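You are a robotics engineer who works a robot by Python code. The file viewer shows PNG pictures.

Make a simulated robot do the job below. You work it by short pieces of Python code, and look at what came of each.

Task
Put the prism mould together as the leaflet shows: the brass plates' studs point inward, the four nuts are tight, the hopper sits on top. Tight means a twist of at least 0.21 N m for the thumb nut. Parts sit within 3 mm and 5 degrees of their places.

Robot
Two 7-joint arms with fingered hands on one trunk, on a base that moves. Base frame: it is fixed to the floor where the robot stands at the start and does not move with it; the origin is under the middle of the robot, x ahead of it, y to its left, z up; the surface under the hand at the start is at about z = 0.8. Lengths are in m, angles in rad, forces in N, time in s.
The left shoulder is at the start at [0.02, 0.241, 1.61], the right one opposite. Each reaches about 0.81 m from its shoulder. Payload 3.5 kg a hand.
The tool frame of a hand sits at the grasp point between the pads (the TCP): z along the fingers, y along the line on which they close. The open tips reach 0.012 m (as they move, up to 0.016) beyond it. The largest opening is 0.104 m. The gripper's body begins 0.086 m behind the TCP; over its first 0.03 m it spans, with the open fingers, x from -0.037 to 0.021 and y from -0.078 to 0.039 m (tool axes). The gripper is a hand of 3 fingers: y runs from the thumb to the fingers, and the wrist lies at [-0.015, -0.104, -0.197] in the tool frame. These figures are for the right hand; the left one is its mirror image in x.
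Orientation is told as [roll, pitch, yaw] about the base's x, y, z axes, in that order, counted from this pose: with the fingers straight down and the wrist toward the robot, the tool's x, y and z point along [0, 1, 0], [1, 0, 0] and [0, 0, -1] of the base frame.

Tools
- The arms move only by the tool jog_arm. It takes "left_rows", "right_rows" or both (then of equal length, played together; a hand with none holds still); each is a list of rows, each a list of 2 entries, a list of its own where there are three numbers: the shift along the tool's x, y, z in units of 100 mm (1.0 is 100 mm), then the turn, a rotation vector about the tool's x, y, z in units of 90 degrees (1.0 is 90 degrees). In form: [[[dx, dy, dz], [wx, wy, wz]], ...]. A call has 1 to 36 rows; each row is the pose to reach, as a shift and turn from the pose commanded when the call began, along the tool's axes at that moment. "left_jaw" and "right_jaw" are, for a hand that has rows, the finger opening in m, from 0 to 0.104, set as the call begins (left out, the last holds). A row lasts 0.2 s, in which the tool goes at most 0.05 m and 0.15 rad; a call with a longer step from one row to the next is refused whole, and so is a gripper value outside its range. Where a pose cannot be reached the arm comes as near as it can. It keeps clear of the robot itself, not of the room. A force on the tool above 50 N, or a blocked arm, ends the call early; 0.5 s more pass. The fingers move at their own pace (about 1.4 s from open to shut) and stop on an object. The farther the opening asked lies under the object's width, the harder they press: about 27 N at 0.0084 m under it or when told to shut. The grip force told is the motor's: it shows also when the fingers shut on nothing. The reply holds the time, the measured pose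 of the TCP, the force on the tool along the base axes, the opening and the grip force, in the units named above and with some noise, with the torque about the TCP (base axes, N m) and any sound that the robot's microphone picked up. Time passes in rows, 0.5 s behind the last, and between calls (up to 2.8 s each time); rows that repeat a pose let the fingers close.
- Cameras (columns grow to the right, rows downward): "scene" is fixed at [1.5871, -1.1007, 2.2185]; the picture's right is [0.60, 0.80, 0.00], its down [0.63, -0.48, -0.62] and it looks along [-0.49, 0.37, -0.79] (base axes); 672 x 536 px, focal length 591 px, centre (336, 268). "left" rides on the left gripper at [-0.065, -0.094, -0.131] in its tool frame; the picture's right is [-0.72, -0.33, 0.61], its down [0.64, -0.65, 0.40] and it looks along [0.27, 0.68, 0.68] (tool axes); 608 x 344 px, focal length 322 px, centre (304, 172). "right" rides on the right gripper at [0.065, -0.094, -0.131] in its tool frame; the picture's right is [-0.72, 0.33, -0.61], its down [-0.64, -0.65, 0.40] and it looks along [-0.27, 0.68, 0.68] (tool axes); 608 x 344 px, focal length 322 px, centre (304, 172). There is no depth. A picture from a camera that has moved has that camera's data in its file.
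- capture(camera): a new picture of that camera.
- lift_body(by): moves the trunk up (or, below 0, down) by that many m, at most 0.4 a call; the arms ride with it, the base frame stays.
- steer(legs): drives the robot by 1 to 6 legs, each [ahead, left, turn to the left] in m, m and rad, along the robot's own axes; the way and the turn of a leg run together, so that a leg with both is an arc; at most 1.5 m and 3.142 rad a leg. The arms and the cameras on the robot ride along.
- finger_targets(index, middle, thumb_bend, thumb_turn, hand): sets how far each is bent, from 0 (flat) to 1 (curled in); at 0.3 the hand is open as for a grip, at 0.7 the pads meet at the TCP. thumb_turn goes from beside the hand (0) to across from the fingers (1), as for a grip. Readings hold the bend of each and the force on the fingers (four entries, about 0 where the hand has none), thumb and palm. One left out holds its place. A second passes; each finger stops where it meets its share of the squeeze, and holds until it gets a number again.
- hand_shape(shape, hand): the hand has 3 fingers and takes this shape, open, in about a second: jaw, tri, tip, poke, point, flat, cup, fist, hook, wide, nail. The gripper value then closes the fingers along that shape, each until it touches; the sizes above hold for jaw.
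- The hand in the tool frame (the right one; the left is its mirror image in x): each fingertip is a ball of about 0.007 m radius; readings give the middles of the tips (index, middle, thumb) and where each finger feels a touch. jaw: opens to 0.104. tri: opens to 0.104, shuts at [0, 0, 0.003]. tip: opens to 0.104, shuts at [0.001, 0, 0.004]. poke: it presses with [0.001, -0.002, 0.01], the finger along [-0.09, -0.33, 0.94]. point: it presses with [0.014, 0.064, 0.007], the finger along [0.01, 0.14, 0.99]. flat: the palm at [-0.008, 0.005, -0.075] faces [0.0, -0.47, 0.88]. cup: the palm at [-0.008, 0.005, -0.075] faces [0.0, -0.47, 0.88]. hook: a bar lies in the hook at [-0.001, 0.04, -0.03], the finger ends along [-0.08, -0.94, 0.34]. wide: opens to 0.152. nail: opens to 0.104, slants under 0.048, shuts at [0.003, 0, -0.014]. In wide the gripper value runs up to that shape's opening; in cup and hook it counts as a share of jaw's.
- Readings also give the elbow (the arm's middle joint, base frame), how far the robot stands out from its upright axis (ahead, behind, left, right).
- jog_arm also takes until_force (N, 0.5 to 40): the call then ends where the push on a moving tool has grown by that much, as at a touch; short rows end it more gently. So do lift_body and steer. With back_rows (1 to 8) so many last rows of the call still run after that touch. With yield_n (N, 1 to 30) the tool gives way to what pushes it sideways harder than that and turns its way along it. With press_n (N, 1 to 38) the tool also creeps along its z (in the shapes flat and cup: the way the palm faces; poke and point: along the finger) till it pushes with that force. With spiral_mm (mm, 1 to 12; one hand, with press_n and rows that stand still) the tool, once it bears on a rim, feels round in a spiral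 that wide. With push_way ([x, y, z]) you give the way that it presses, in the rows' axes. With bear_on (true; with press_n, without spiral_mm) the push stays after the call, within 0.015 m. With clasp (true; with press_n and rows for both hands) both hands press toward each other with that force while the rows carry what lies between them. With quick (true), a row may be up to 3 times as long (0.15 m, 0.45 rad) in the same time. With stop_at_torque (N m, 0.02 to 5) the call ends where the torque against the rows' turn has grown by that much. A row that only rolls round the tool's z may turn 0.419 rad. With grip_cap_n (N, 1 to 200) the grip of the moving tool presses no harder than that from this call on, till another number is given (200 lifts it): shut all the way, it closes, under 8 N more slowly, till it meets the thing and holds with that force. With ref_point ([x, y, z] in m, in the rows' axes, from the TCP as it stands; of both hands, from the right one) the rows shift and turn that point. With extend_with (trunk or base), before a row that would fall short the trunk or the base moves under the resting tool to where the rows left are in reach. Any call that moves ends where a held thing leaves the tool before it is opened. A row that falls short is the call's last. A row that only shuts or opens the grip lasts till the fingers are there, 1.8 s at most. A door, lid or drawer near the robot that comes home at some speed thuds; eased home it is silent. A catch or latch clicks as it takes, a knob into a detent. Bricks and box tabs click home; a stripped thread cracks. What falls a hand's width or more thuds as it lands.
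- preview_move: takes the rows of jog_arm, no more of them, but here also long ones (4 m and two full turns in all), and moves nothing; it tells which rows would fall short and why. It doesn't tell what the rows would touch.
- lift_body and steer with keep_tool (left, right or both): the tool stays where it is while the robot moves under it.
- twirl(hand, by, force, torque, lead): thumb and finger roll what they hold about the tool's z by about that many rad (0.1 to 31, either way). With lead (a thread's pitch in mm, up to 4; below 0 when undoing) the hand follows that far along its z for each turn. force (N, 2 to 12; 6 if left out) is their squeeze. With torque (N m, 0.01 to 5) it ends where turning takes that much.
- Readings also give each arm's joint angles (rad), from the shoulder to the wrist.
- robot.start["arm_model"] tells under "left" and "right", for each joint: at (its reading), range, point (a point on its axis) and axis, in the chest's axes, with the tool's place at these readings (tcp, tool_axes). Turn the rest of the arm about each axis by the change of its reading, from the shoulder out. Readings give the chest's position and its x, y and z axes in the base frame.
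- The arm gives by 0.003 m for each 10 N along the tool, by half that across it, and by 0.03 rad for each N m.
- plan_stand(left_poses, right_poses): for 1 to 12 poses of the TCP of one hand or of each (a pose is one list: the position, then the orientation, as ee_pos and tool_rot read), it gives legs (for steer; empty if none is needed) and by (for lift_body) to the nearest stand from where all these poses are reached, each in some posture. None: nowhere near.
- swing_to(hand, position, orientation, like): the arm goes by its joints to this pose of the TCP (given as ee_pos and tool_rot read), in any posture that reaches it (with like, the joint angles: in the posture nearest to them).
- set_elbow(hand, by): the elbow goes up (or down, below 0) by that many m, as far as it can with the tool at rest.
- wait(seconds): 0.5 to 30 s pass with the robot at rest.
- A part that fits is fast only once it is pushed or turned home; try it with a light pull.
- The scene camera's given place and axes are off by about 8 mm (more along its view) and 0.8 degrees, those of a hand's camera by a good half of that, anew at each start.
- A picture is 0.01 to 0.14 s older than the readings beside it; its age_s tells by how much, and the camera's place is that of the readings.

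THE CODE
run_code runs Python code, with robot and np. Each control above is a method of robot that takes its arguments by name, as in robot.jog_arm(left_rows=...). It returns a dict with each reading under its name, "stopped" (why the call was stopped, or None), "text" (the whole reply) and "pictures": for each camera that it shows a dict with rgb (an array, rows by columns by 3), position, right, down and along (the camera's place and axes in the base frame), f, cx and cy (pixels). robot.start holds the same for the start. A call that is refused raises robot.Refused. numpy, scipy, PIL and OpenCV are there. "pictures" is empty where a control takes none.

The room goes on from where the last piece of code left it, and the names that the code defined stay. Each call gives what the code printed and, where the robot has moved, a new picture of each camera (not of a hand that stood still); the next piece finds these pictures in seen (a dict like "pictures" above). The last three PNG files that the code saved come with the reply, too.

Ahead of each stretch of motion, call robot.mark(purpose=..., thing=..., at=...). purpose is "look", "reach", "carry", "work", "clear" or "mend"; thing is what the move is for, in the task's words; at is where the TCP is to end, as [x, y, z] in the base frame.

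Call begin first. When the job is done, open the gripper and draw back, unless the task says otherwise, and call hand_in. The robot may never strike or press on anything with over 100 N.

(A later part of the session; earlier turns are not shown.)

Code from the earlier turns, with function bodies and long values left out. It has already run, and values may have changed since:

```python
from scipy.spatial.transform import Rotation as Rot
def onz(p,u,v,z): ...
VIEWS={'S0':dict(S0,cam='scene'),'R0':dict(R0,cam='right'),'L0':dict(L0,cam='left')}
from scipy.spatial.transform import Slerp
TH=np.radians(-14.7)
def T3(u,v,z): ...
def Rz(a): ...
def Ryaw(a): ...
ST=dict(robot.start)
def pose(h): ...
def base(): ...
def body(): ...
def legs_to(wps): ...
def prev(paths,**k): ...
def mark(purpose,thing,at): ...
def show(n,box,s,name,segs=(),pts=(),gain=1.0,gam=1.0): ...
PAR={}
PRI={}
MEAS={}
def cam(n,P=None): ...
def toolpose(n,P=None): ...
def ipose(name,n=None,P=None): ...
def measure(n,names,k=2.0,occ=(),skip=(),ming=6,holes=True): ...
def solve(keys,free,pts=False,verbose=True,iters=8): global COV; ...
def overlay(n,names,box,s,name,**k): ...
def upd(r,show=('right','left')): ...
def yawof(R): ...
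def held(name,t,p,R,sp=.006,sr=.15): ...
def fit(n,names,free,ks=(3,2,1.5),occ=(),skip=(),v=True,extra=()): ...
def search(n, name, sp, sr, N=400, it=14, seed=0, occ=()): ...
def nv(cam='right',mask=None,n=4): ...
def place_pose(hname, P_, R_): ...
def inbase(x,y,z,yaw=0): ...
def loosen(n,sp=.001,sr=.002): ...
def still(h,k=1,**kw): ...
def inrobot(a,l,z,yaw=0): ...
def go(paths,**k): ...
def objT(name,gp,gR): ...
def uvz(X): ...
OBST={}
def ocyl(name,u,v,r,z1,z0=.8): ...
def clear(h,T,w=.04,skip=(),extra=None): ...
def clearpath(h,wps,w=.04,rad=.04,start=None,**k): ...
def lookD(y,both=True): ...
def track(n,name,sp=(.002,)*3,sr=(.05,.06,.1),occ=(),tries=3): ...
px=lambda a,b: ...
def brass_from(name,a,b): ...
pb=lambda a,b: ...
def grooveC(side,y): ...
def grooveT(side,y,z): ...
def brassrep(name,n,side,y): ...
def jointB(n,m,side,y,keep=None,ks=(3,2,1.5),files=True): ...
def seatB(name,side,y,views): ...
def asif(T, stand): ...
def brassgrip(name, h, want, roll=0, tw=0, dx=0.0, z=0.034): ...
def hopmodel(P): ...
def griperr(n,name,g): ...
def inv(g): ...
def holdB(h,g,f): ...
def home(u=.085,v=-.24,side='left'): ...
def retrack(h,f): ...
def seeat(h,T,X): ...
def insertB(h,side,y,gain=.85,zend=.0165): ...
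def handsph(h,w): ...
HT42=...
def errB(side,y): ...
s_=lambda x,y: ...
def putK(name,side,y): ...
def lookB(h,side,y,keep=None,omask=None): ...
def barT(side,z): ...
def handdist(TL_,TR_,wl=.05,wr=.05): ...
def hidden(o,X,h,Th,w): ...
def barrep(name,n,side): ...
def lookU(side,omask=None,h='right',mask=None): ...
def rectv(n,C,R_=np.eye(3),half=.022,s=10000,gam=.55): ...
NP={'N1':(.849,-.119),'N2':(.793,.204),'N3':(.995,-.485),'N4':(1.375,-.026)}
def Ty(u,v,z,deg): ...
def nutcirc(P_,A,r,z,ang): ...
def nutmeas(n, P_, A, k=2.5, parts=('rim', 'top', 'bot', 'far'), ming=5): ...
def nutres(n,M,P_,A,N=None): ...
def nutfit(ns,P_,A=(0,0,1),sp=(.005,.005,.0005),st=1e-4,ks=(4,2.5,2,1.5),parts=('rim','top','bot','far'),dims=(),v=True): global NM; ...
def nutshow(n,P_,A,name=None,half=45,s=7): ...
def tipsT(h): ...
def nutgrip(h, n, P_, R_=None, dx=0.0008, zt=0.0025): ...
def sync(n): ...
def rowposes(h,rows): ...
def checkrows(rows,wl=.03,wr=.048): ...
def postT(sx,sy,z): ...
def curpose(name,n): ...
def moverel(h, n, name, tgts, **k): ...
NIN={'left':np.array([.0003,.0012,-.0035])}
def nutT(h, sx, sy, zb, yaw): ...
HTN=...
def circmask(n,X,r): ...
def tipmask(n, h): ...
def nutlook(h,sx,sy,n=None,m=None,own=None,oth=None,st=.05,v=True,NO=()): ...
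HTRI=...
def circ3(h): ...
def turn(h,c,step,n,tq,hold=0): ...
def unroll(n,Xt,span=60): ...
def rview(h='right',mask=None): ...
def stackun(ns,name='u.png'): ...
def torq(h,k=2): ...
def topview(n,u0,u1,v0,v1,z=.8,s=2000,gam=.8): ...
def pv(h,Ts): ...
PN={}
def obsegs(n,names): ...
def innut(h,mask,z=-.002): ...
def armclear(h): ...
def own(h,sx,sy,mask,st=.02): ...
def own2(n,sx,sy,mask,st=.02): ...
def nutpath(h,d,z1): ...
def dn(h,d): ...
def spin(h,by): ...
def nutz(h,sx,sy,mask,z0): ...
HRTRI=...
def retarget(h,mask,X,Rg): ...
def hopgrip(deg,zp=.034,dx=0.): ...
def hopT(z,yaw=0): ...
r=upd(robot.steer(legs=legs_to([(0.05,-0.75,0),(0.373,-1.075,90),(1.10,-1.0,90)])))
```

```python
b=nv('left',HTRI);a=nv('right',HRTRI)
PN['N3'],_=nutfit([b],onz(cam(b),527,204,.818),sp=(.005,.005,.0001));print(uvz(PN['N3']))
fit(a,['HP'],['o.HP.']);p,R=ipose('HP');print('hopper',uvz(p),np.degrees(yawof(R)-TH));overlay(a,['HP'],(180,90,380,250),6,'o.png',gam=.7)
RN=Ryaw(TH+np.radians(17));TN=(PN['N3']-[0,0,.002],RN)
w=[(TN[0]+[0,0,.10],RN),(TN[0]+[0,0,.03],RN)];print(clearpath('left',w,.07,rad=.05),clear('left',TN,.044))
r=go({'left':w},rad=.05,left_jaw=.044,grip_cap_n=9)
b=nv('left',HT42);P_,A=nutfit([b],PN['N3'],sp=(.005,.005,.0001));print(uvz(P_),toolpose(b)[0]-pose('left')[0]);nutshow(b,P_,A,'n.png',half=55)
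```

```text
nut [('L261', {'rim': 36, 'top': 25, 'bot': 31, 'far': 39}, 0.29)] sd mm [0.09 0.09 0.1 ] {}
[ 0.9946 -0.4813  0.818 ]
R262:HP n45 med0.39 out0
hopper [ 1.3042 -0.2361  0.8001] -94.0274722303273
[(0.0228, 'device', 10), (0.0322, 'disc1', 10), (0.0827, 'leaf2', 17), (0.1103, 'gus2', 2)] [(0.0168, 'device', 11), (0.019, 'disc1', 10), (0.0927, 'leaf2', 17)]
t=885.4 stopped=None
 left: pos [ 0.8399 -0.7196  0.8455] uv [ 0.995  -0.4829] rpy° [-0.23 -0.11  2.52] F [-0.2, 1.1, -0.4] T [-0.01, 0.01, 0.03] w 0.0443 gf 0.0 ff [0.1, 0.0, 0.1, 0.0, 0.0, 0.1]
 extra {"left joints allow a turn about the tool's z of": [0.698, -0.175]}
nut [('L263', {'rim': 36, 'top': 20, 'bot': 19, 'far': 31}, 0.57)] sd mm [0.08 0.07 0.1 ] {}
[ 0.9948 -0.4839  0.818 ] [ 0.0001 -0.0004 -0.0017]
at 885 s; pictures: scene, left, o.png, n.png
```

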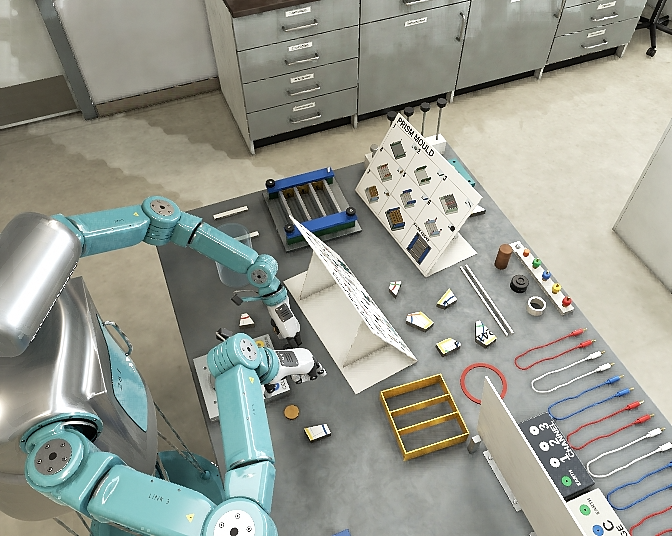

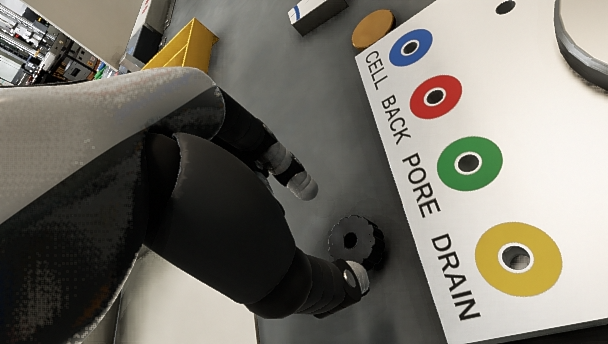

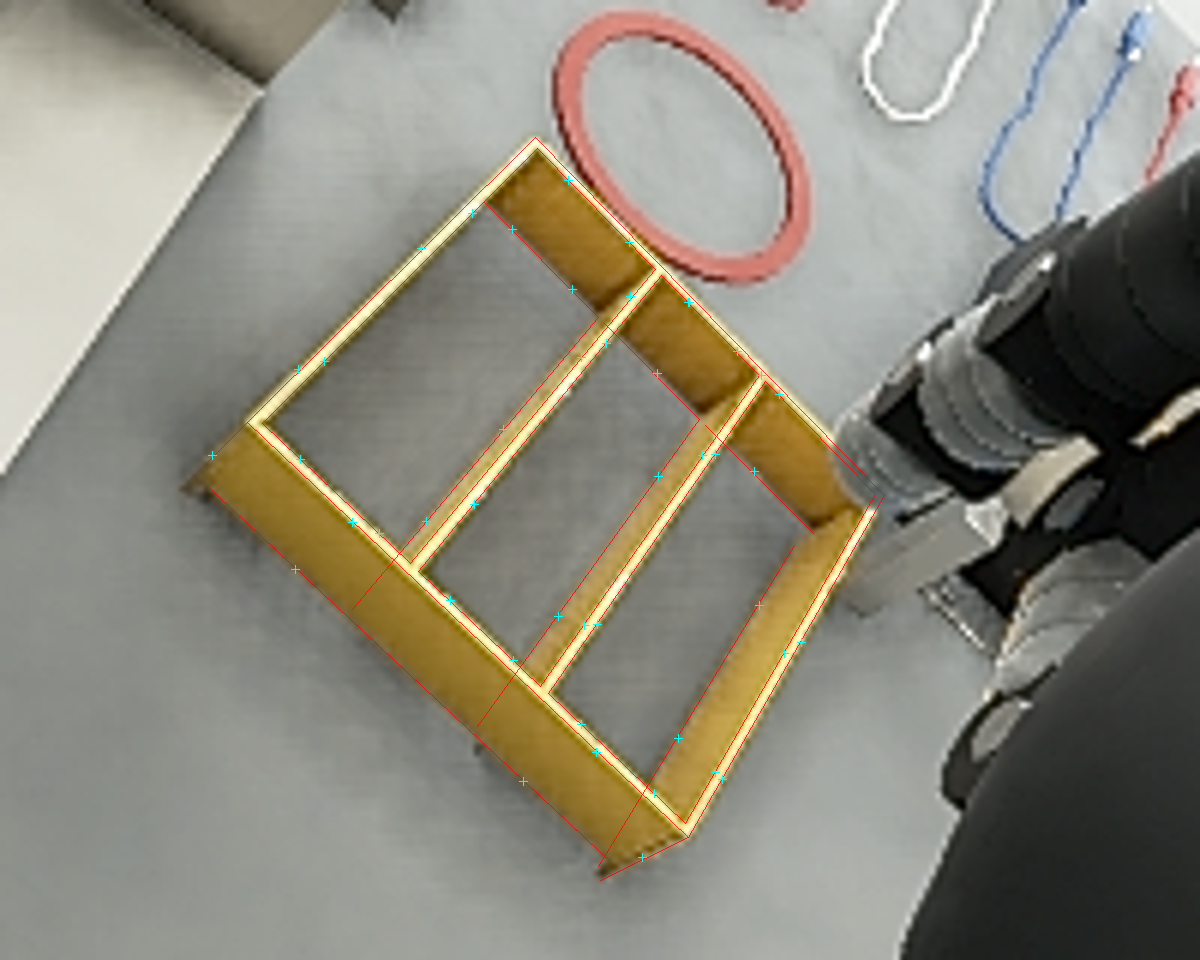

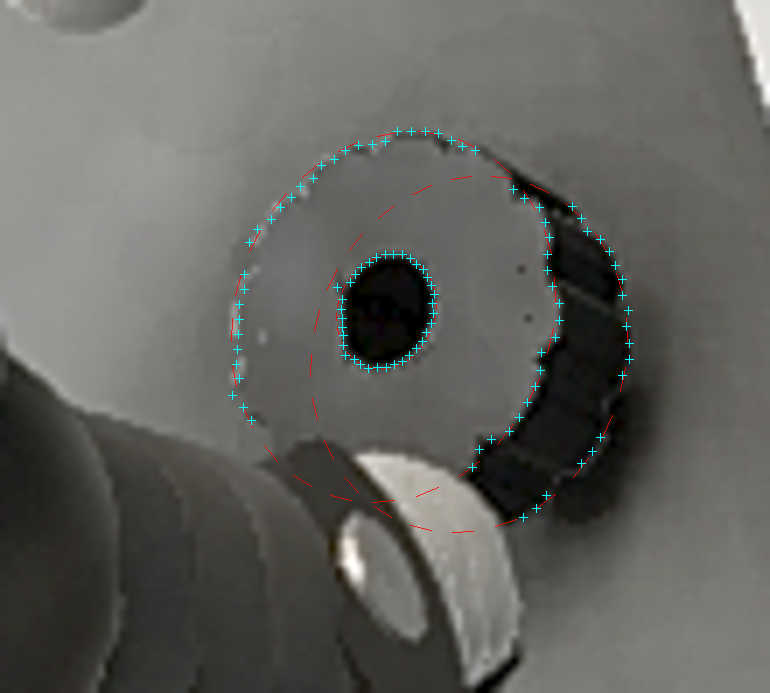

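```python
P_,A=nutfit([b],P_,sp=(.005,.005,.001));print(uvz(P_))
TN=nutgrip('left',b,P_,dx=.0008,zt=.002);print(uvz(TN[0]))
r=go({'left':[(TN[0]+[0,0,.016],TN[1]),TN]},v=.012,rad=.008,until_force=4)
r=still('left',3,left_jaw=0,grip_cap_n=9);print(ST['left_fingertips'])
b,P_,A=innut('left',HTN);nutshow(b,P_,A,'n.png',half=55);tp,tR=toolpose(b);NIN['left']=tR.T@(P_-tp)
```

```text
nut [('L263', {'rim': 36, 'top': 20, 'bot': 20, 'far': 33}, 0.6)] sd mm [0.35 0.22 0.61] {}
[ 0.9956 -0.4831  0.8161]
[ 0.9952 -0.4819  0.8158]
t=887.6 stopped=None
 left: pos [ 0.8391 -0.7164  0.8163] uv [ 0.9934 -0.48  ] rpy° [0.   0.06 2.29] F [-0.2, -0.7, -0.3] T [0.0, 0.0, -0.04] w 0.0443 gf 0.0 ff [0.0, 0.1, 0.0, 0.1, 0.0, 0.1]
 extra {"left joints allow a turn about the tool's z of": [0.524, -0.175]}
t=889.8 stopped=None
 left: pos [ 0.8393 -0.7165  0.8162] uv [ 0.9936 -0.4801] rpy° [0.   0.06 2.29] F [0.2, -0.5, -0.1] T [-0.02, -0.02, -0.01] w 0.0243 gf 9.0 ff [8.1, 0.0, 0.0, 0.0, 8.1, 0.0]
 extra {'left_mean force': [-0.14, -0.14, -0.06], 'left_touch': [[0.0005, 0.0125, 0.0041], None, [0.0005, -0.0137, 0.0029]], 'right_mean force': [-0.02, 0.03, 0.14], "left joints allow a turn about the tool's z of": [0.524, -0.175]}
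[[-0.0008, 0.0185, 0.0041], [0.0087, -0.0042, -0.0556], [-0.0005, -0.0201, 0.0031]]
nut [('L264', {'rim': 36, 'top': 16, 'bot': 13, 'far': 18}, 0.52)] sd mm [0.49 0.29 0.68] {}
in tool [-2.64  0.43 -3.03] [1.56 1.04] tool z 0.8146
at 890 s; pictures: scene, left, n.png
```

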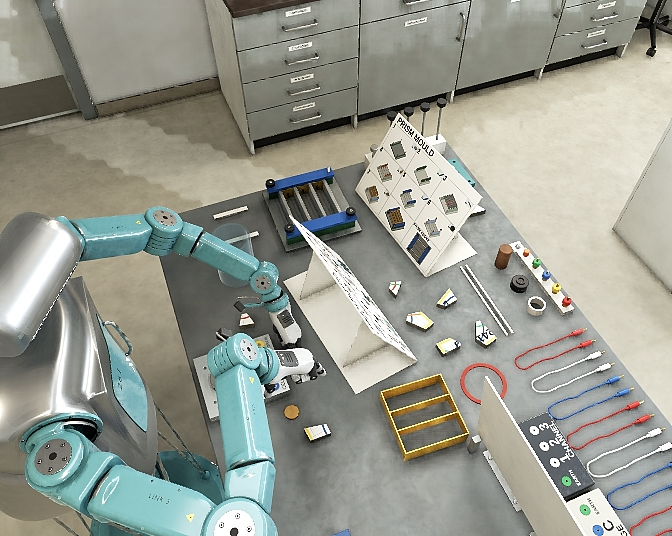

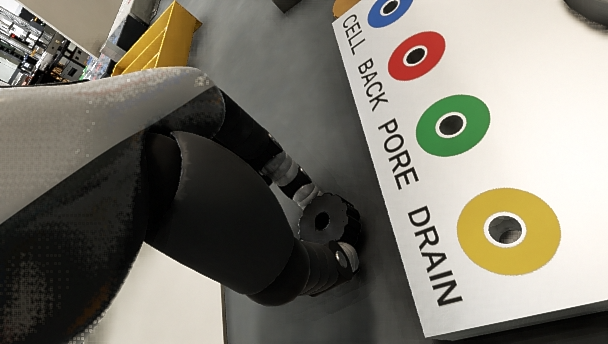

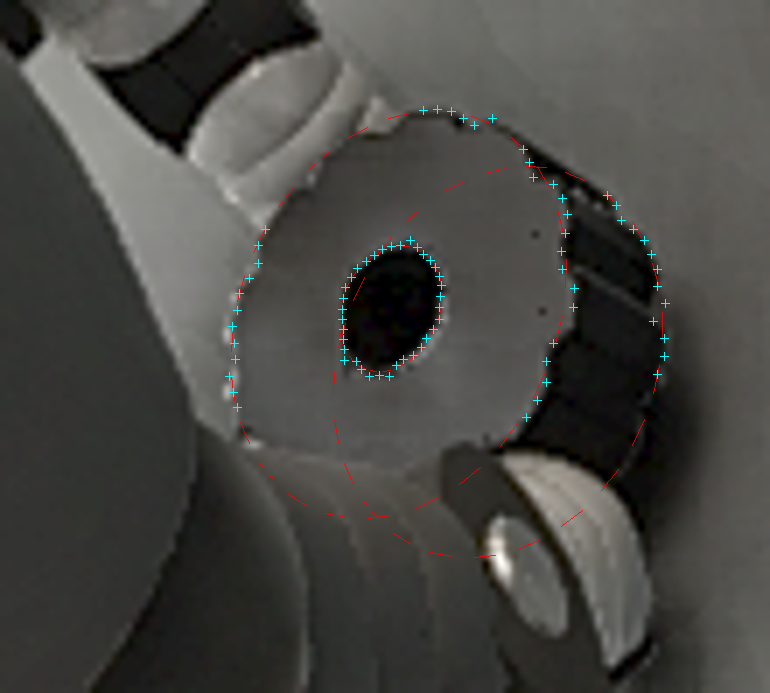

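```python
pL,RL=pose('left');DL=inrobot(.44,.21,1.135)
w=[(pL+[0,0,.10],RL),DL];print(clearpath('left',w,.03,rad=.05))
mark('carry','thumb nut',postT(-1,1,.07))
r=go({'left':w},rad=.05)
gH=hopgrip(20);TH_=objT('HP',*gH)
mark('reach','hopper',TH_[0])
r=upd(robot.steer(legs=legs_to([(1.28,-0.99,138)])));print(r['stopped']);body()
print(pv('right',[(TH_[0]+[0,0,z],TH_[1]) for z in(.15,-.005)]))
b,P_,A=innut('left',HTN)
```

```text
[(0.0201, 'device', 11), (0.0241, 'disc1', 10), (0.0813, 'leaf2', 17), (0.1405, 'gus2', 2)]
t=893.1 stopped=None
 left: pos [ 0.7186 -0.7571  1.1338] uv [ 0.8872 -0.55  ] rpy° [ 0.11 -0.17 76.78] F [-0.4, -0.4, 0.5] T [0.0, -0.01, 0.01] w 0.0243 gf 8.7 ff [8.2, 0.0, 0.0, 0.0, 8.2, 0.1]
 extra {'left_touch': [[0.0002, 0.0127, 0.0042], None, [-0.0004, -0.0142, 0.0029]], "left joints allow a turn about the tool's z of": [4.014, -2.269]}
t=896.0 stopped=None
 right: pos [ 0.882  -0.8171  1.1343] uv [ 1.0605 -0.5665] rpy° [  0.23  -0.06 123.07] F [0.9, 0.3, -0.1] T [0.0, -0.03, 0.01] w 0.099 gf 0.0 ff [0.0, 0.1, 0.0, 0.0, 0.0, 0.1]
 left: pos [ 0.5739 -1.0267  1.1335] uv [ 0.8156 -0.8475] rpy° [ -0.06  -0.11 123.01] F [-0.6, 0.1, -0.6] T [-0.01, 0.0, 0.03] w 0.0242 gf 9.3 ff [7.9, 0.0, 0.1, 0.0, 8.0, 0.0]
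 extra {'left_touch': [[0.0, 0.0138, 0.0046], None, [0.0002, -0.0142, 0.0026]]}
None
base uv [ 1.2811 -0.9852] hd 123.19 chest [ 1.2612 -0.9692] 1.2937 [[-0.5504, 0.8322, -0.0679], [-0.8341, -0.5516, 0.0002], [-0.0373, 0.0567, 0.9977]] out [0.509, 0.24, 0.542, 0.514] trunk [-0.388, 0.366]
  right q [1.709, 0.862, -1.497, 2.257, 1.049, -1.524, 1.4] elbow [ 1.3847 -0.4772] 1.3134
  left q [1.709, 1.007, -1.499, 2.292, 1.065, -1.459, 1.295] elbow [ 0.7897 -1.1913] 1.31
every row is in reach
nut [('L265', {'rim': 36, 'top': 12, 'bot': 19, 'far': 19}, 0.41)] sd mm [0.44 0.24 0.59] {}
in tool [-2.41  1.51 -1.93] [-0.33  1.43] tool z 1.1337
at 896 s; pictures: scene, right, left
```

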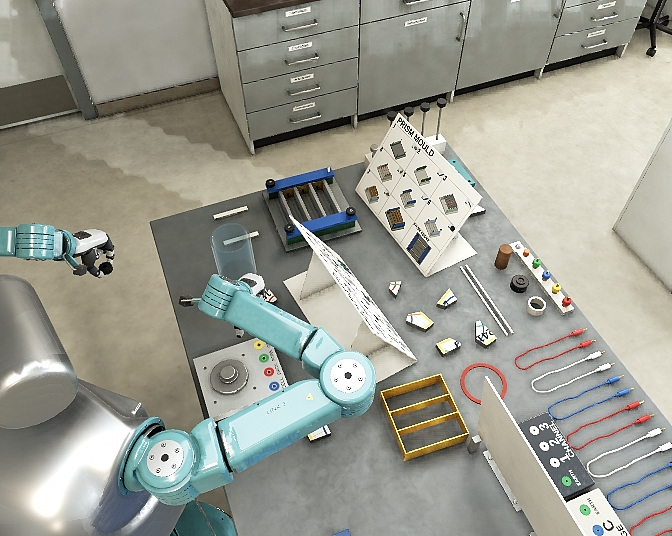

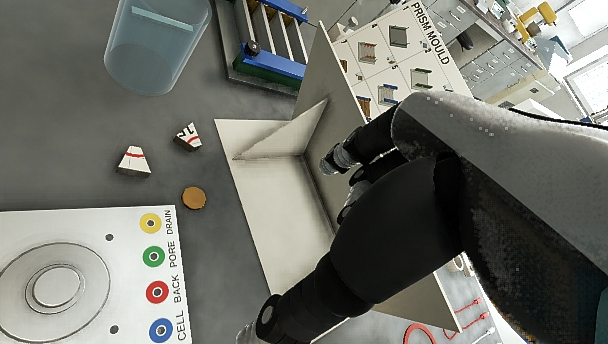

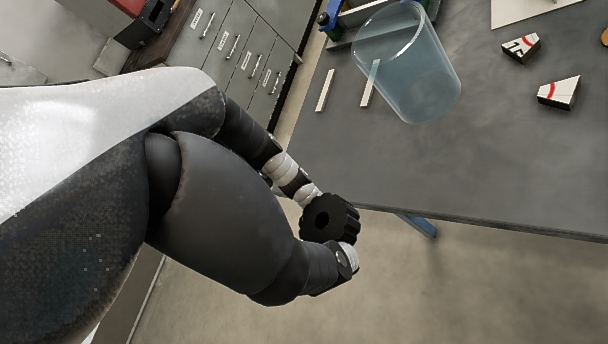

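```python
p0,R0=pose('right');Rmid=Slerp([0,1],Rot.from_matrix(np.array([R0,TH_[1]])))(.65).as_matrix()
w=[(T3(1.29,-.44,1.03),Rmid),(TH_[0]+[0,0,.09],TH_[1]),(TH_[0]+[0,0,.03],TH_[1])]
print(clearpath('right',w,.08,rad=.06,skip=('hopper',)))
r=go({'right':w},rad=.06,right_jaw=.068);body();print(armclear('right'),ST['right_fingertips'])
a=nv('right',HRTRI);show(a,(0,0,608,344),2.2,'a.png',gam=.8)
```

```text
[(0.0681, 'leaf2', 4), (0.0686, 'board3', 17), (0.0869, 'boardpost', 11), (0.147, 'gus2', 2)]
t=899.6 stopped=None
 right: pos [ 1.2008 -0.5607  0.8689] uv [ 1.3038 -0.2376] rpy° [-20.    -0.11 161.29] F [0.8, 0.1, 0.2] T [-0.01, -0.02, -0.03] w 0.0681 gf 0.1 ff [0.0, 0.0, 0.1, 0.0, 0.1, 0.0]
 extra {'left_touch': [[0.0005, 0.0136, 0.0037], None, [0.0004, -0.0139, 0.0034]], "right joints allow a turn about the tool's z of": [0.873, -0.698]}
base uv [ 1.2813 -0.9851] hd 123.19 chest [ 1.261  -0.9691] 1.2934 [[-0.5506, 0.832, -0.0682], [-0.8339, -0.5519, 0.0], [-0.0376, 0.0568, 0.9977]] out [0.526, 0.24, 0.543, 0.651] trunk [-0.388, 0.366]
  right q [1.005, 1.225, -1.562, 1.03, 2.539, -0.424, -1.696] elbow [ 1.509  -0.5047] 1.2169
  left q [1.71, 1.007, -1.497, 2.292, 1.065, -1.459, 1.295] elbow [ 0.7894 -1.1916] 1.3061
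[(0.0133, 'hopper', 0), (0.07, 'board3', 20), (0.0979, 'leaf2', 4)] [[-0.0001, 0.0412, 0.0046], [-0.0084, -0.004, -0.0477], [0.0003, -0.0424, 0.0031]]
at 900 s; pictures: scene, right, a.png
```

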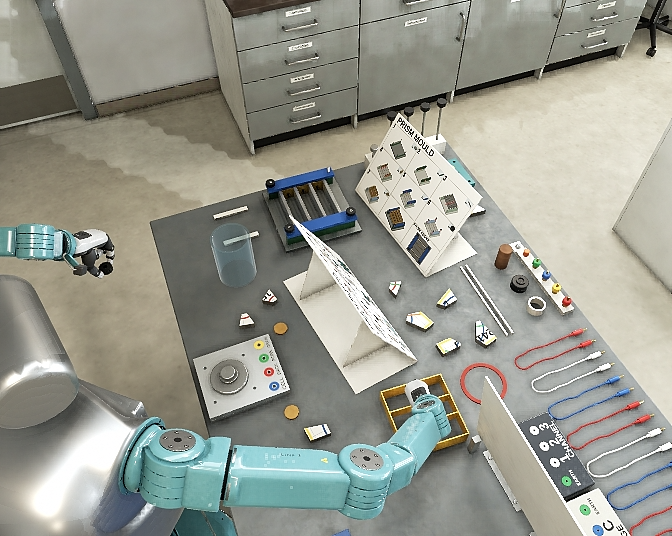

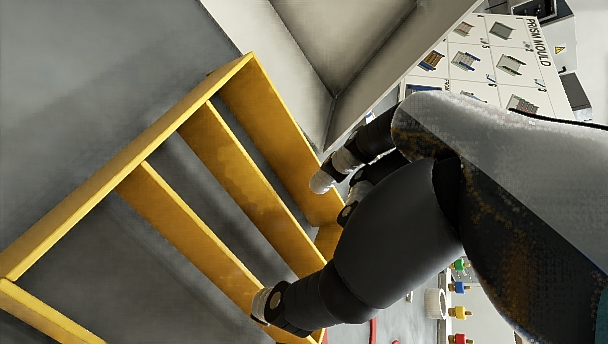

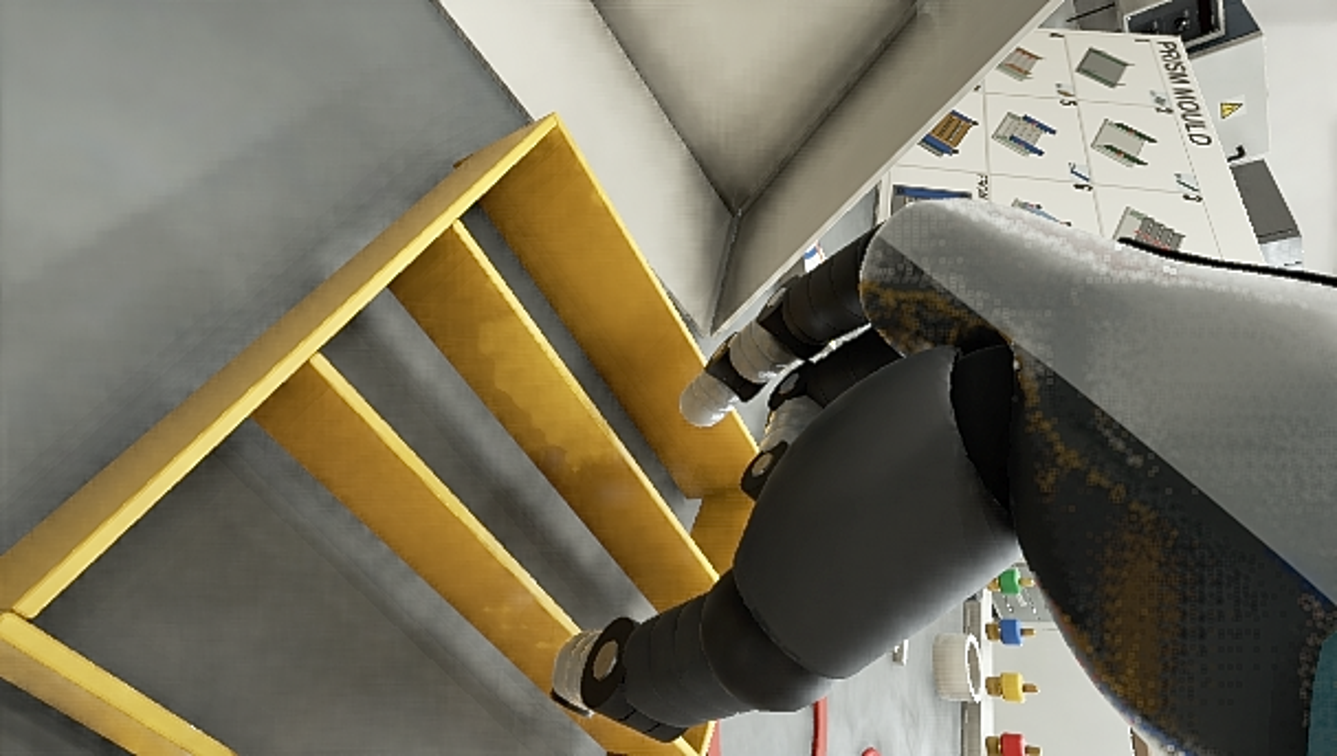

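```python
HR68=[[(608,122),(510,106),(428,86),(400,100),(352,130),(322,158),(305,182),(312,197),(330,196),(345,186),(333,215),(336,232),(328,258),(290,278),(262,284),(248,300),(250,322),(300,341),(332,330),(370,325),(385,305),(462,255),(520,344),(608,344)]]
VIEWS[a]['mask']=HR68;search(a,'HP',(.002,.002,1e-6),(1e-6,1e-6,.02),N=600);fit(a,['HP'],['o.HP.']);T=griperr(a,'HP',gH)
overlay(a,['HP'],(0,0,400,344),3,'o.png',gam=.8)
print({k:PRI[k] for k in('d.Lh','d.Wh','d.Hh','d.Th','d.Sk','d.Pp','d.Tp')})
```

```text
R266:HP n38 med0.95 out3
HP to go in tool mm [11.43 -1.23 29.15] [-0.01 -0.06  0.03]
{'d.Lh': (0.16459318353749375, 0.003), 'd.Wh': (0.1676066037226699, 0.003), 'd.Hh': (0.04518221300082714, 0.003), 'd.Th': (0.003, 0.0007), 'd.Sk': (0.008, 0.003), 'd.Pp': (0.05, 0.002), 'd.Tp': (0.003, 0.0007)}
at 900 s; pictures: o.png
```

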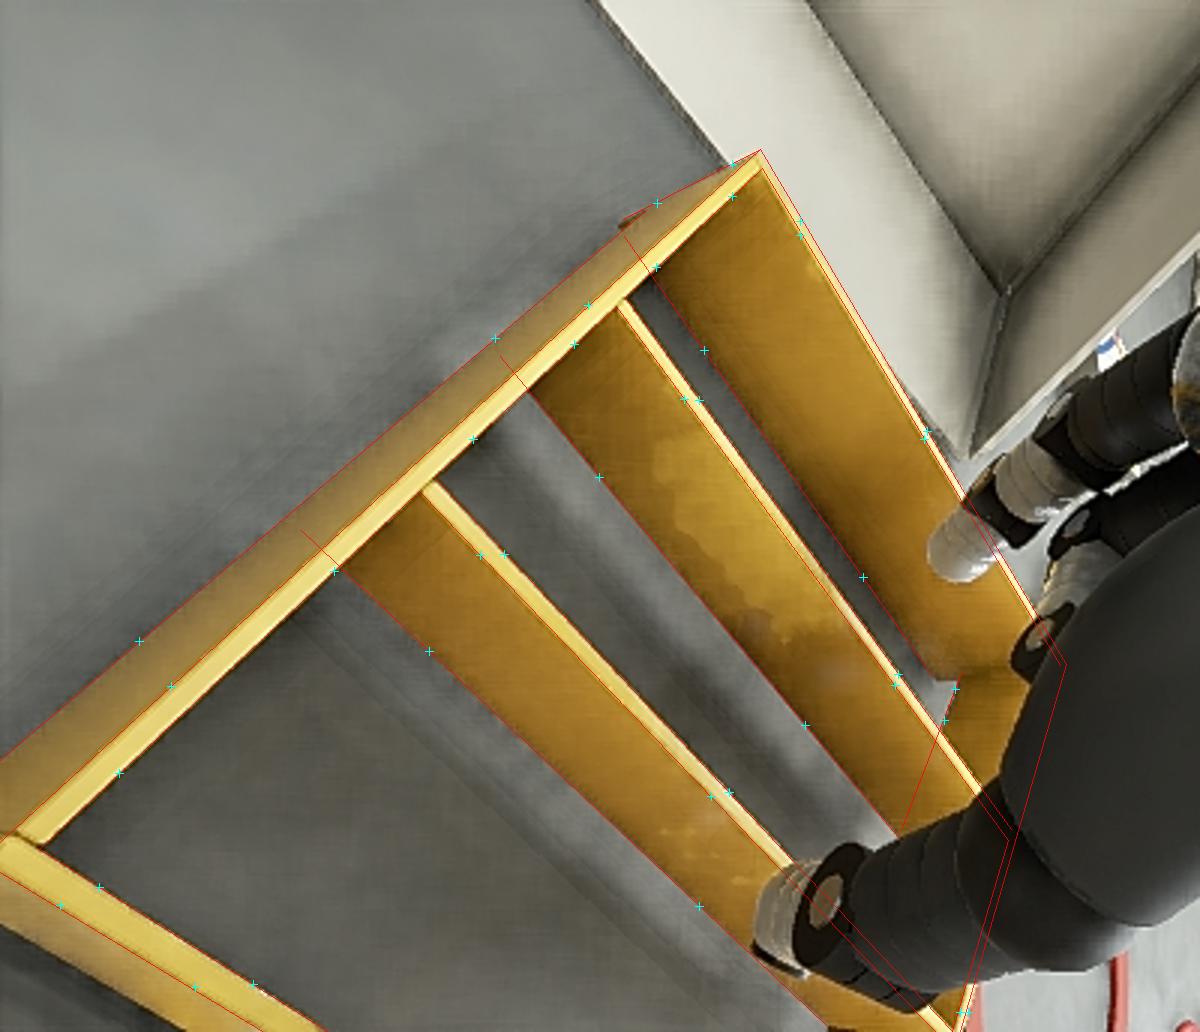

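```python
loosen(a,.0008,.0015);loosen('R262',.0008,.0015)
ks=[k for k in MEAS if k[1]=='HP'];print(ks)
for it in range(2):
    measure(a,['HP'],1.5);SD=solve(ks,['o.HP.','d.Lh','d.Wh','d.Hh','d.Th','d.Sk','d.Pp','d.Tp']+[f'v.{k[0]}.' for k in ks if k[0][0]!='S'],verbose=it==1)
print({k:(round(PAR[k]*1000,2),round(SD[k]*1000,2)) for k in('d.Lh','d.Wh','d.Hh','d.Th','d.Sk','d.Pp','d.Tp')})
gH=hopgrip(20,zp=PAR['d.Hh']-.0105);T=griperr(a,'HP',gH)
r=go({'right':[(T[0]+[0,0,.018],T[1]),T]},v=.012,rad=.008,until_force=4)
a=nv('right',HR68);loosen(a,.0015,.003);fit(a,['HP'],[f'v.{a}.']);T=griperr(a,'HP',gH)
```

```text
[('S0', 'HP'), ('L92', 'HP'), ('L125', 'HP'), ('R262', 'HP'), ('R266', 'HP')]
S0:HP n44 med0.60 out2 | L92:HP n43 med0.31 out0 | L125:HP n37 med0.29 out0 | R262:HP n45 med0.41 out2 | R266:HP n38 med0.35 out0
{'d.Lh': (164.31, np.float64(0.18)), 'd.Wh': (168.12, np.float64(0.17)), 'd.Hh': (44.48, np.float64(0.15)), 'd.Th': (2.87, np.float64(0.04)), 'd.Sk': (10.35, np.float64(0.16)), 'd.Pp': (49.89, np.float64(0.07)), 'd.Tp': (2.96, np.float64(0.06))}
HP to go in tool mm [11.35 -1.13 29.25] [ 0.07 -0.18 -0.01]
t=901.3 stopped=None
 right: pos [ 1.2022 -0.5606  0.8363] uv [ 1.3051 -0.2372] rpy° [-20.28   0.   161.29] F [-0.6, -0.5, 0.3] T [0.02, 0.01, 0.01] w 0.0681 gf 0.1 ff [0.0, 0.0, 0.0, 0.1, 0.1, 0.0]
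 extra {'left_touch': [[-0.0001, 0.0146, 0.0039], None, [-0.0001, -0.0141, 0.0033]], "right joints allow a turn about the tool's z of": [0.873, -0.524]}
R267:HP n35 med0.40 out2
HP to go in tool mm [-0.52  0.77 -0.78] [ 0.    0.16 -0.03]
at 901 s; pictures: scene, right
```

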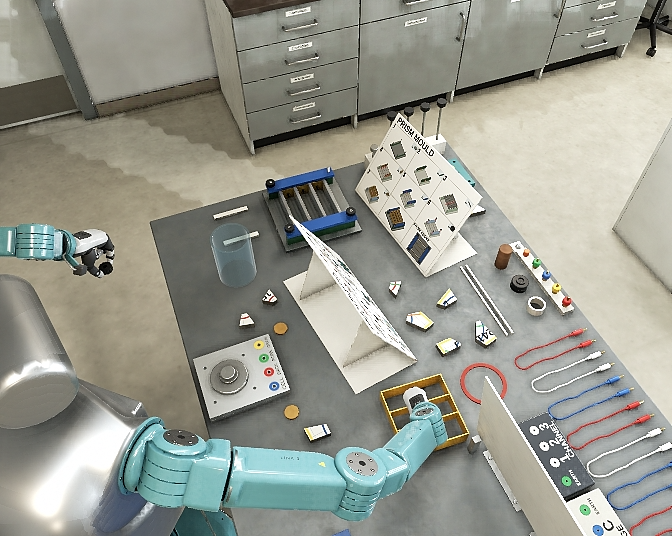

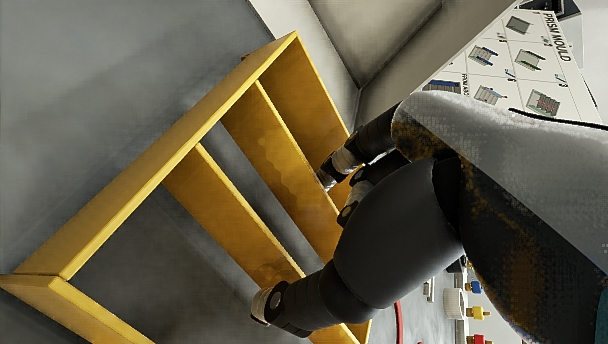

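```python
r=still('right',4,right_jaw=0,grip_cap_n=15);print(ST['right_fingertips'])
held('hH','hop',*inv(gH),sp=.002,sr=.05)
HR53=[[(608,122),(510,106),(428,86),(400,100),(350,134),(320,162),(303,186),(308,203),(328,202),(345,186),(333,215),(336,232),(328,252),(292,268),(266,272),(252,290),(254,312),(302,332),(332,324),(368,320),(385,303),(462,255),(520,344),(608,344)]]
a=nv('right',HR53);track(a,'hH',(.001,)*3,(.01,.01,.02),tries=1)
mark('carry','hopper',hopT(.0295)[0]+[0,0,.037])
p0,R0=pose('right')
r=go({'right':[(p0+[0,0,.04],R0)]},v=.008,ramp=3)
a=nv('right',HR53);track(a,'hH',(.001,)*3,(.02,.03,.02),tries=1);p,R=ipose('hH',a);print('lean°',np.degrees(R[2,:2]).round(2));overlay(a,['hH'],(0,0,400,344),3,'o.png',gam=.8)
```

```text
t=903.5 stopped=None
 right: pos [ 1.2019 -0.5607  0.8361] uv [ 1.3048 -0.2374] rpy° [-20.28   0.11 161.4 ] F [0.0, 0.3, 0.6] T [-0.02, -0.03, 0.0] w 0.0466 gf 15.4 ff [14.2, 0.1, 0.0, 0.0, 13.9, 0.0]
 extra {'left_mean force': [-0.18, 0.2, -0.18], 'left_touch': [[-0.0005, 0.0142, 0.0047], None, [0.0006, -0.0142, 0.0028]], 'right_mean force': [-0.35, 0.27, 0.08], 'right_touch': [[0.0007, 0.0256, 0.0042], None, [-0.0001, -0.0269, 0.0034]], "right joints allow a turn about the tool's z of": [0.873, -0.524]}
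[[0.0005, 0.0299, 0.0039], [-0.0089, -0.0042, -0.0569], [0.0004, -0.0318, 0.0029]]
R268 score 0.021 n36 good 34 med 0.37 hH in tool mm [10.99 -0.17 34.14] rot° about tool axes [-0.02  0.17  0.05]
t=905.4 stopped=None
 right: pos [ 1.2017 -0.5611  0.8763] uv [ 1.3047 -0.2378] rpy° [-20.28   0.11 161.29] F [0.3, 0.0, -3.2] T [-0.02, 0.01, 0.02] w 0.0463 gf 15.3 ff [14.0, 0.1, 0.1, 0.0, 14.1, 0.1]
 extra {'left_touch': [[-0.0001, 0.0138, 0.0031], None, [-0.0002, -0.0138, 0.0029]], 'right_touch': [[-0.0003, 0.0254, 0.0041], None, [-0.0003, -0.0274, 0.003]], "right joints allow a turn about the tool's z of": [0.349, -0.698]}
R269 score 0.021 n36 good 34 med 0.46 hH in tool mm [11.15 -0.27 34.47] rot° about tool axes [-0.32  0.32  0.11]
lean° [ 0.09 -0.35]
at 905 s; pictures: scene, right, o.png
```

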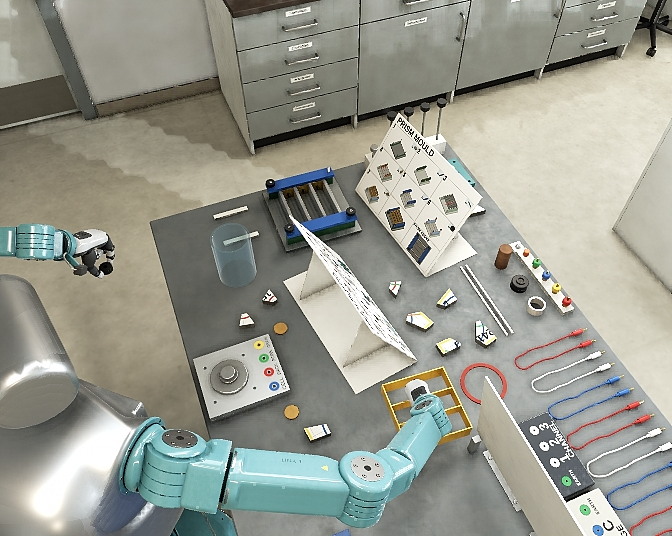

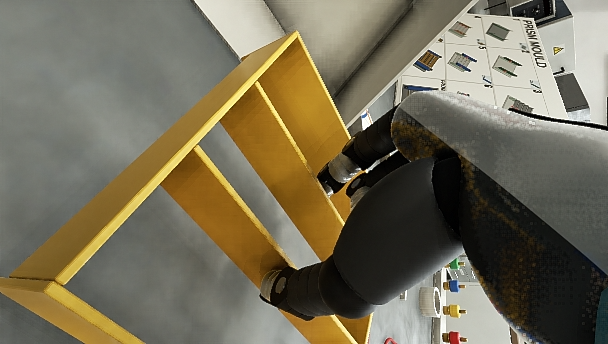

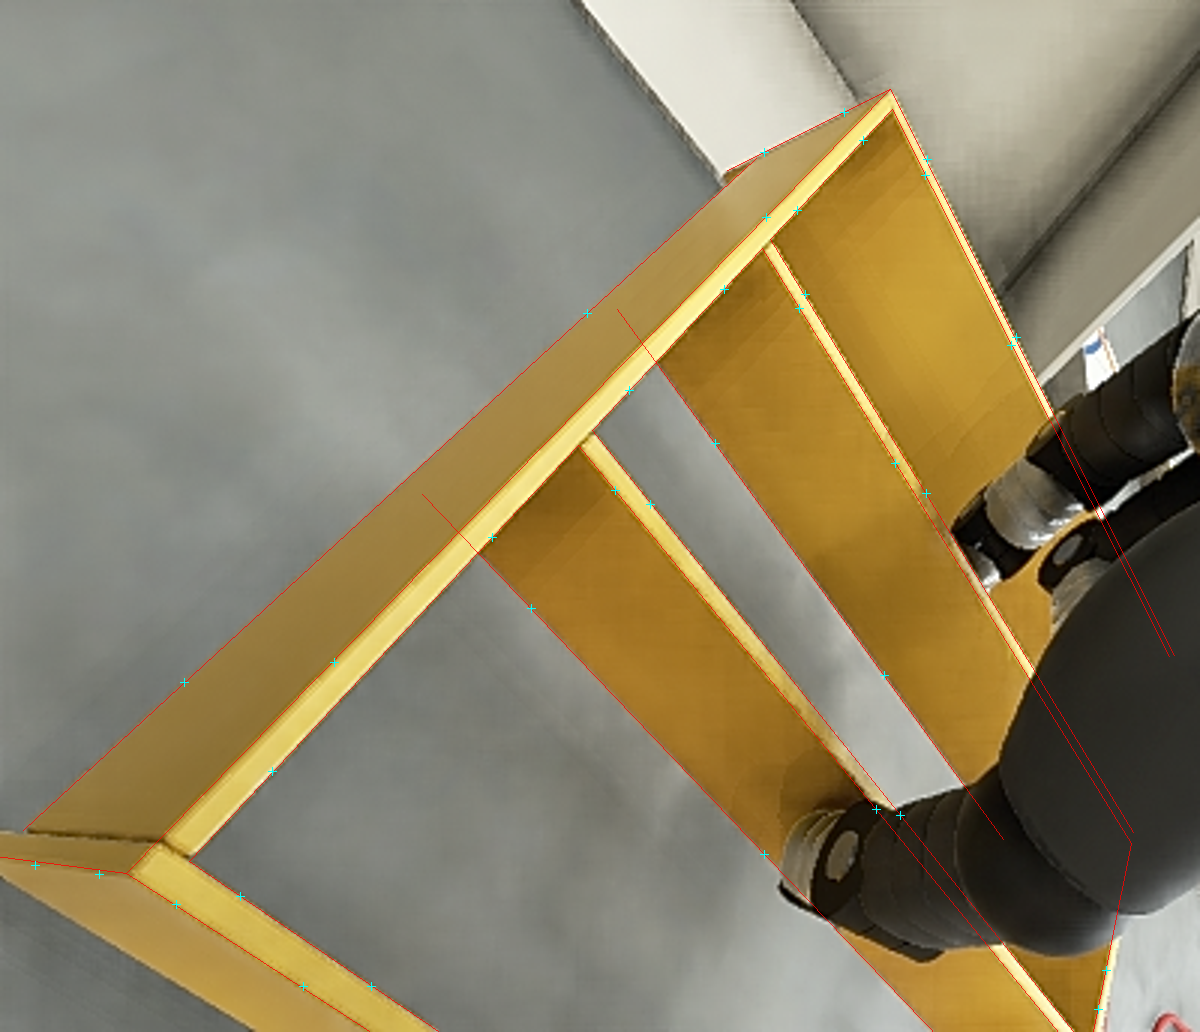

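```python
p,R=ipose('hH');L_,W_=.082,.084
pts=[(x,y,z) for z in(.008,.037) for x in np.linspace(-L_,L_,9) for y in(-W_,W_)]+[(x,y,z) for z in(.018,.037) for y in np.linspace(-W_,W_,9) for x in(-L_,L_)]
BH=np.array([[*(p+R@np.array(q)),.008] for q in pts]);del OBST['hopper']
p0,R0=pose('right');hd=base()[2];yaw0=np.arctan2(R0[1,1],R0[0,1])
for rel_ in(38,60,88):
    RD=Rz(hd+np.radians(rel_)-yaw0)@R0;DRH=(inrobot(.44,-.19,1.12)[0],RD)
    w=[(p0+[0,0,.05]+(T3(0,-.03,0)-T3(0,0,0)),R0),(T3(1.29,-.47,1.0),R0),DRH]
    Tm=place_pose('hH',*hopT(.0295))
    print(rel_,clearpath('right',w,.053,rad=.07,extra=BH)[:3]);prev({'right':w},v=.03,rad=.07,ramp=4)
    for stand in[(.04,-.25,0),(.08,-.22,0)]:print('  ',stand,pv('right',w+[asif((Tm[0]+[0,0,z],Tm[1]),stand) for z in(.12,0)]))
```

```text
38 [(0.0035, 'board3', 39), (0.0102, 'boardpost', 72), (0.033, 'darkbox', 21)]
21 rows: every row is in reach
right fingertips at the last pose, as now bent (base frame): [[0.88, -0.795, 1.117], [0.907, -0.818, 1.18], [0.939, -0.815, 1.118]]
   (0.04, -0.25, 0) every row is in reach
   (0.08, -0.22, 0) every row is in reach
60 [(0.0035, 'board3', 39), (0.0102, 'boardpost', 72), (0.033, 'darkbox', 21)]
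21 rows: every row is in reach
right fingertips at the last pose, as now bent (base frame): [[0.878, -0.806, 1.117], [0.912, -0.817, 1.18], [0.94, -0.803, 1.118]]
   (0.04, -0.25, 0) every row is in reach
   (0.08, -0.22, 0) every row is in reach
88 [(0.0035, 'board3', 39), (0.0102, 'boardpost', 72), (0.033, 'darkbox', 21)]
21 rows: every row is in reach
right fingertips at the last pose, as now bent (base frame): [[0.882, -0.82, 1.117], [0.917, -0.814, 1.18], [0.935, -0.788, 1.118]]
   (0.04, -0.25, 0) every row is in reach
   (0.08, -0.22, 0) every row is in reach
at 905 s; pictures: scene
```

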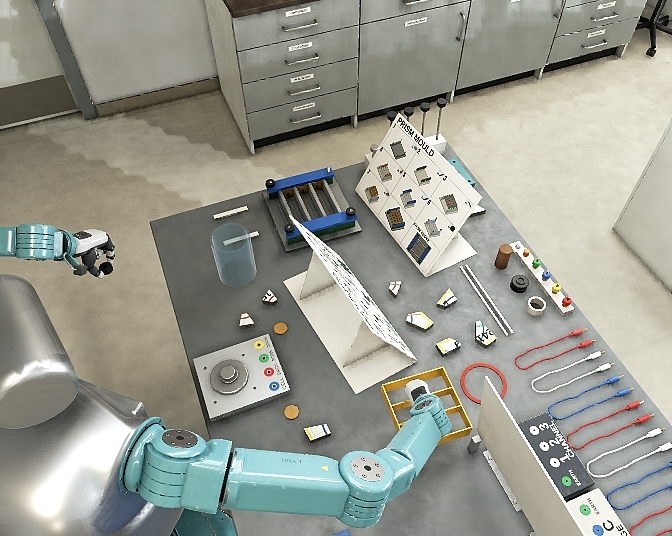

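```python
RD=Rz(hd+np.radians(88)-yaw0)@R0;DRH=(inrobot(.44,-.19,1.12)[0],RD)
w=[(p0+(T3(-.008,-.06,.02)-T3(0,0,0)),R0),(T3(1.28,-.48,.99),R0),DRH]
print(clearpath('right',w,.053,rad=.07,extra=BH))
r=go({'right':w},v=.03,w=.11,rad=.07,ramp=4);body()
a=nv('right',HR53);track(a,'hH',(.001,)*3,(.02,.03,.02),tries=1);p,R=ipose('hH',a);print('lean°',np.degrees(R[2,:2]).round(2))
```

```text
[(0.0035, 'board3', 39), (0.0102, 'boardpost', 72), (0.033, 'darkbox', 21), (0.0471, 'leaf2', 38)]
t=909.8 stopped=None
 right: pos [ 0.9075 -0.8063  1.1203] uv [ 1.0824 -0.5496] rpy° [ -20.45   -0.11 -148.8 ] F [0.1, 0.4, -3.4] T [-0.01, -0.05, -0.01] w 0.046 gf 15.2 ff [14.1, 0.0, 0.1, 0.0, 14.0, 0.1]
 extra {'left_touch': [[-0.0001, 0.0142, 0.0044], None, [-0.0009, -0.0144, 0.0031]], 'right_touch': [[0.0002, 0.0261, 0.004], None, [0.0001, -0.0273, 0.0025]], "right joints allow a turn about the tool's z of": [1.222, -2.967]}
base uv [ 1.2813 -0.9851] hd 123.19 chest [ 1.2609 -0.9691] 1.2934 [[-0.5506, 0.832, -0.0683], [-0.8339, -0.5519, 0.0], [-0.0377, 0.057, 0.9977]] out [0.483, 0.24, 0.543, 0.573] trunk [-0.388, 0.366]
  right q [1.456, 1.145, -1.285, 2.1, 1.691, -0.995, -0.737] elbow [ 1.4724 -0.4818] 1.2704
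  left q [1.71, 1.007, -1.497, 2.292, 1.065, -1.459, 1.295] elbow [ 0.7876 -1.1929] 1.3085
R270 score 0.020 n36 good 36 med 0.55 hH in tool mm [11.43 -0.57 34.7 ] rot° about tool axes [-0.22  0.87  0.16]
lean° [ 0.63 -0.38]
at 910 s; pictures: scene, right
```

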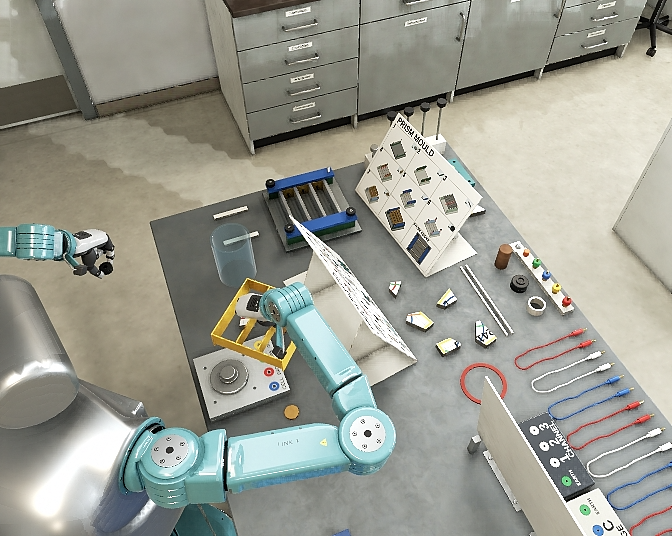

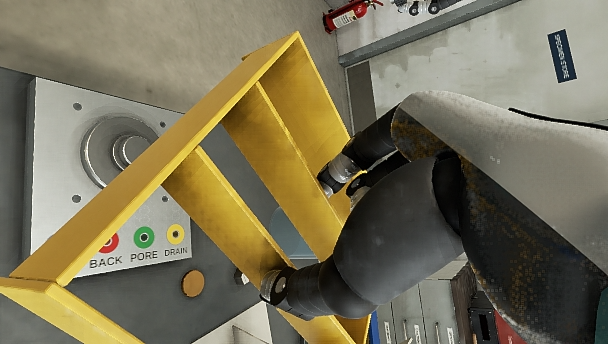

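```python
mark('carry','thumb nut',postT(-1,1,.07))
r=home(u=.05,v=-.26,side='right')
a=nv('right',HR53);track(a,'hH',(.001,)*3,(.02,.03,.02),tries=1);p,R=ipose('hH',a);print('lean°',np.degrees(R[2,:2]).round(2))
b,P_,A=innut('left',HTN);nutshow(b,P_,A,'n.png',half=55)
```

```text
t=918.7 stopped=None
 extra {'left_touch': [[-0.0001, 0.0147, 0.0035], None, [-0.0003, -0.0145, 0.0028]], 'right_touch': [[-0.0003, 0.0261, 0.0038], None, [0.0, -0.0274, 0.0026]], 'cut short': 'leg 1, 2'}
t=921.5 stopped=None
 right: pos [ 0.3573 -0.556   1.1219] uv [ 0.4867 -0.4471] rpy° [-20.28  -0.11  72.88] F [0.6, -0.2, -3.1] T [-0.02, 0.03, 0.01] w 0.046 gf 14.7 ff [14.1, 0.0, 0.1, 0.1, 14.0, 0.1]
 left: pos [ 0.4632 -0.1677  1.1342] uv [ 0.4906 -0.0447] rpy° [ -0.06  -0.11 -15.07] F [-0.1, 0.5, -0.6] T [-0.02, 0.01, -0.04] w 0.0218 gf 8.7 ff [7.8, 0.1, 0.1, 0.1, 7.9, 0.0]
 extra {'left_touch': [[0.0005, 0.014, 0.0043], None, [-0.0009, -0.0136, 0.0031]], 'right_touch': [[0.0002, 0.0258, 0.0041], None, [0.0003, -0.0265, 0.0037]]}
base uv [ 0.0487 -0.2509] hd -14.84 chest [ 0.076  -0.2509] 1.2943 [[0.9648, -0.2539, -0.068], [0.2544, 0.9671, -0.0012], [0.066, -0.0161, 0.9977]] out [0.482, 0.24, 0.544, 0.571] trunk [-0.388, 0.366]
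  right q [1.456, 1.147, -1.285, 2.1, 1.689, -0.993, -0.735] elbow [ 0.2461 -0.7569] 1.2736
  left q [1.709, 1.009, -1.497, 2.292, 1.065, -1.459, 1.295] elbow [0.2803 0.2268] 1.3072
R271 score 0.021 n37 good 30 med 0.66 hH in tool mm [11.3  -0.82 34.53] rot° about tool axes [0.08 1.29 0.06]
lean° [0.95 0.02]
nut [('L272', {'rim': 36, 'top': 16, 'bot': 20, 'far': 19}, 0.54)] sd mm [0.47 0.12 0.59] {}
in tool [-2.18  0.74 -2.33] [0.99 0.3 ] tool z 1.1328
at 921 s; pictures: scene, right, left, n.png
```

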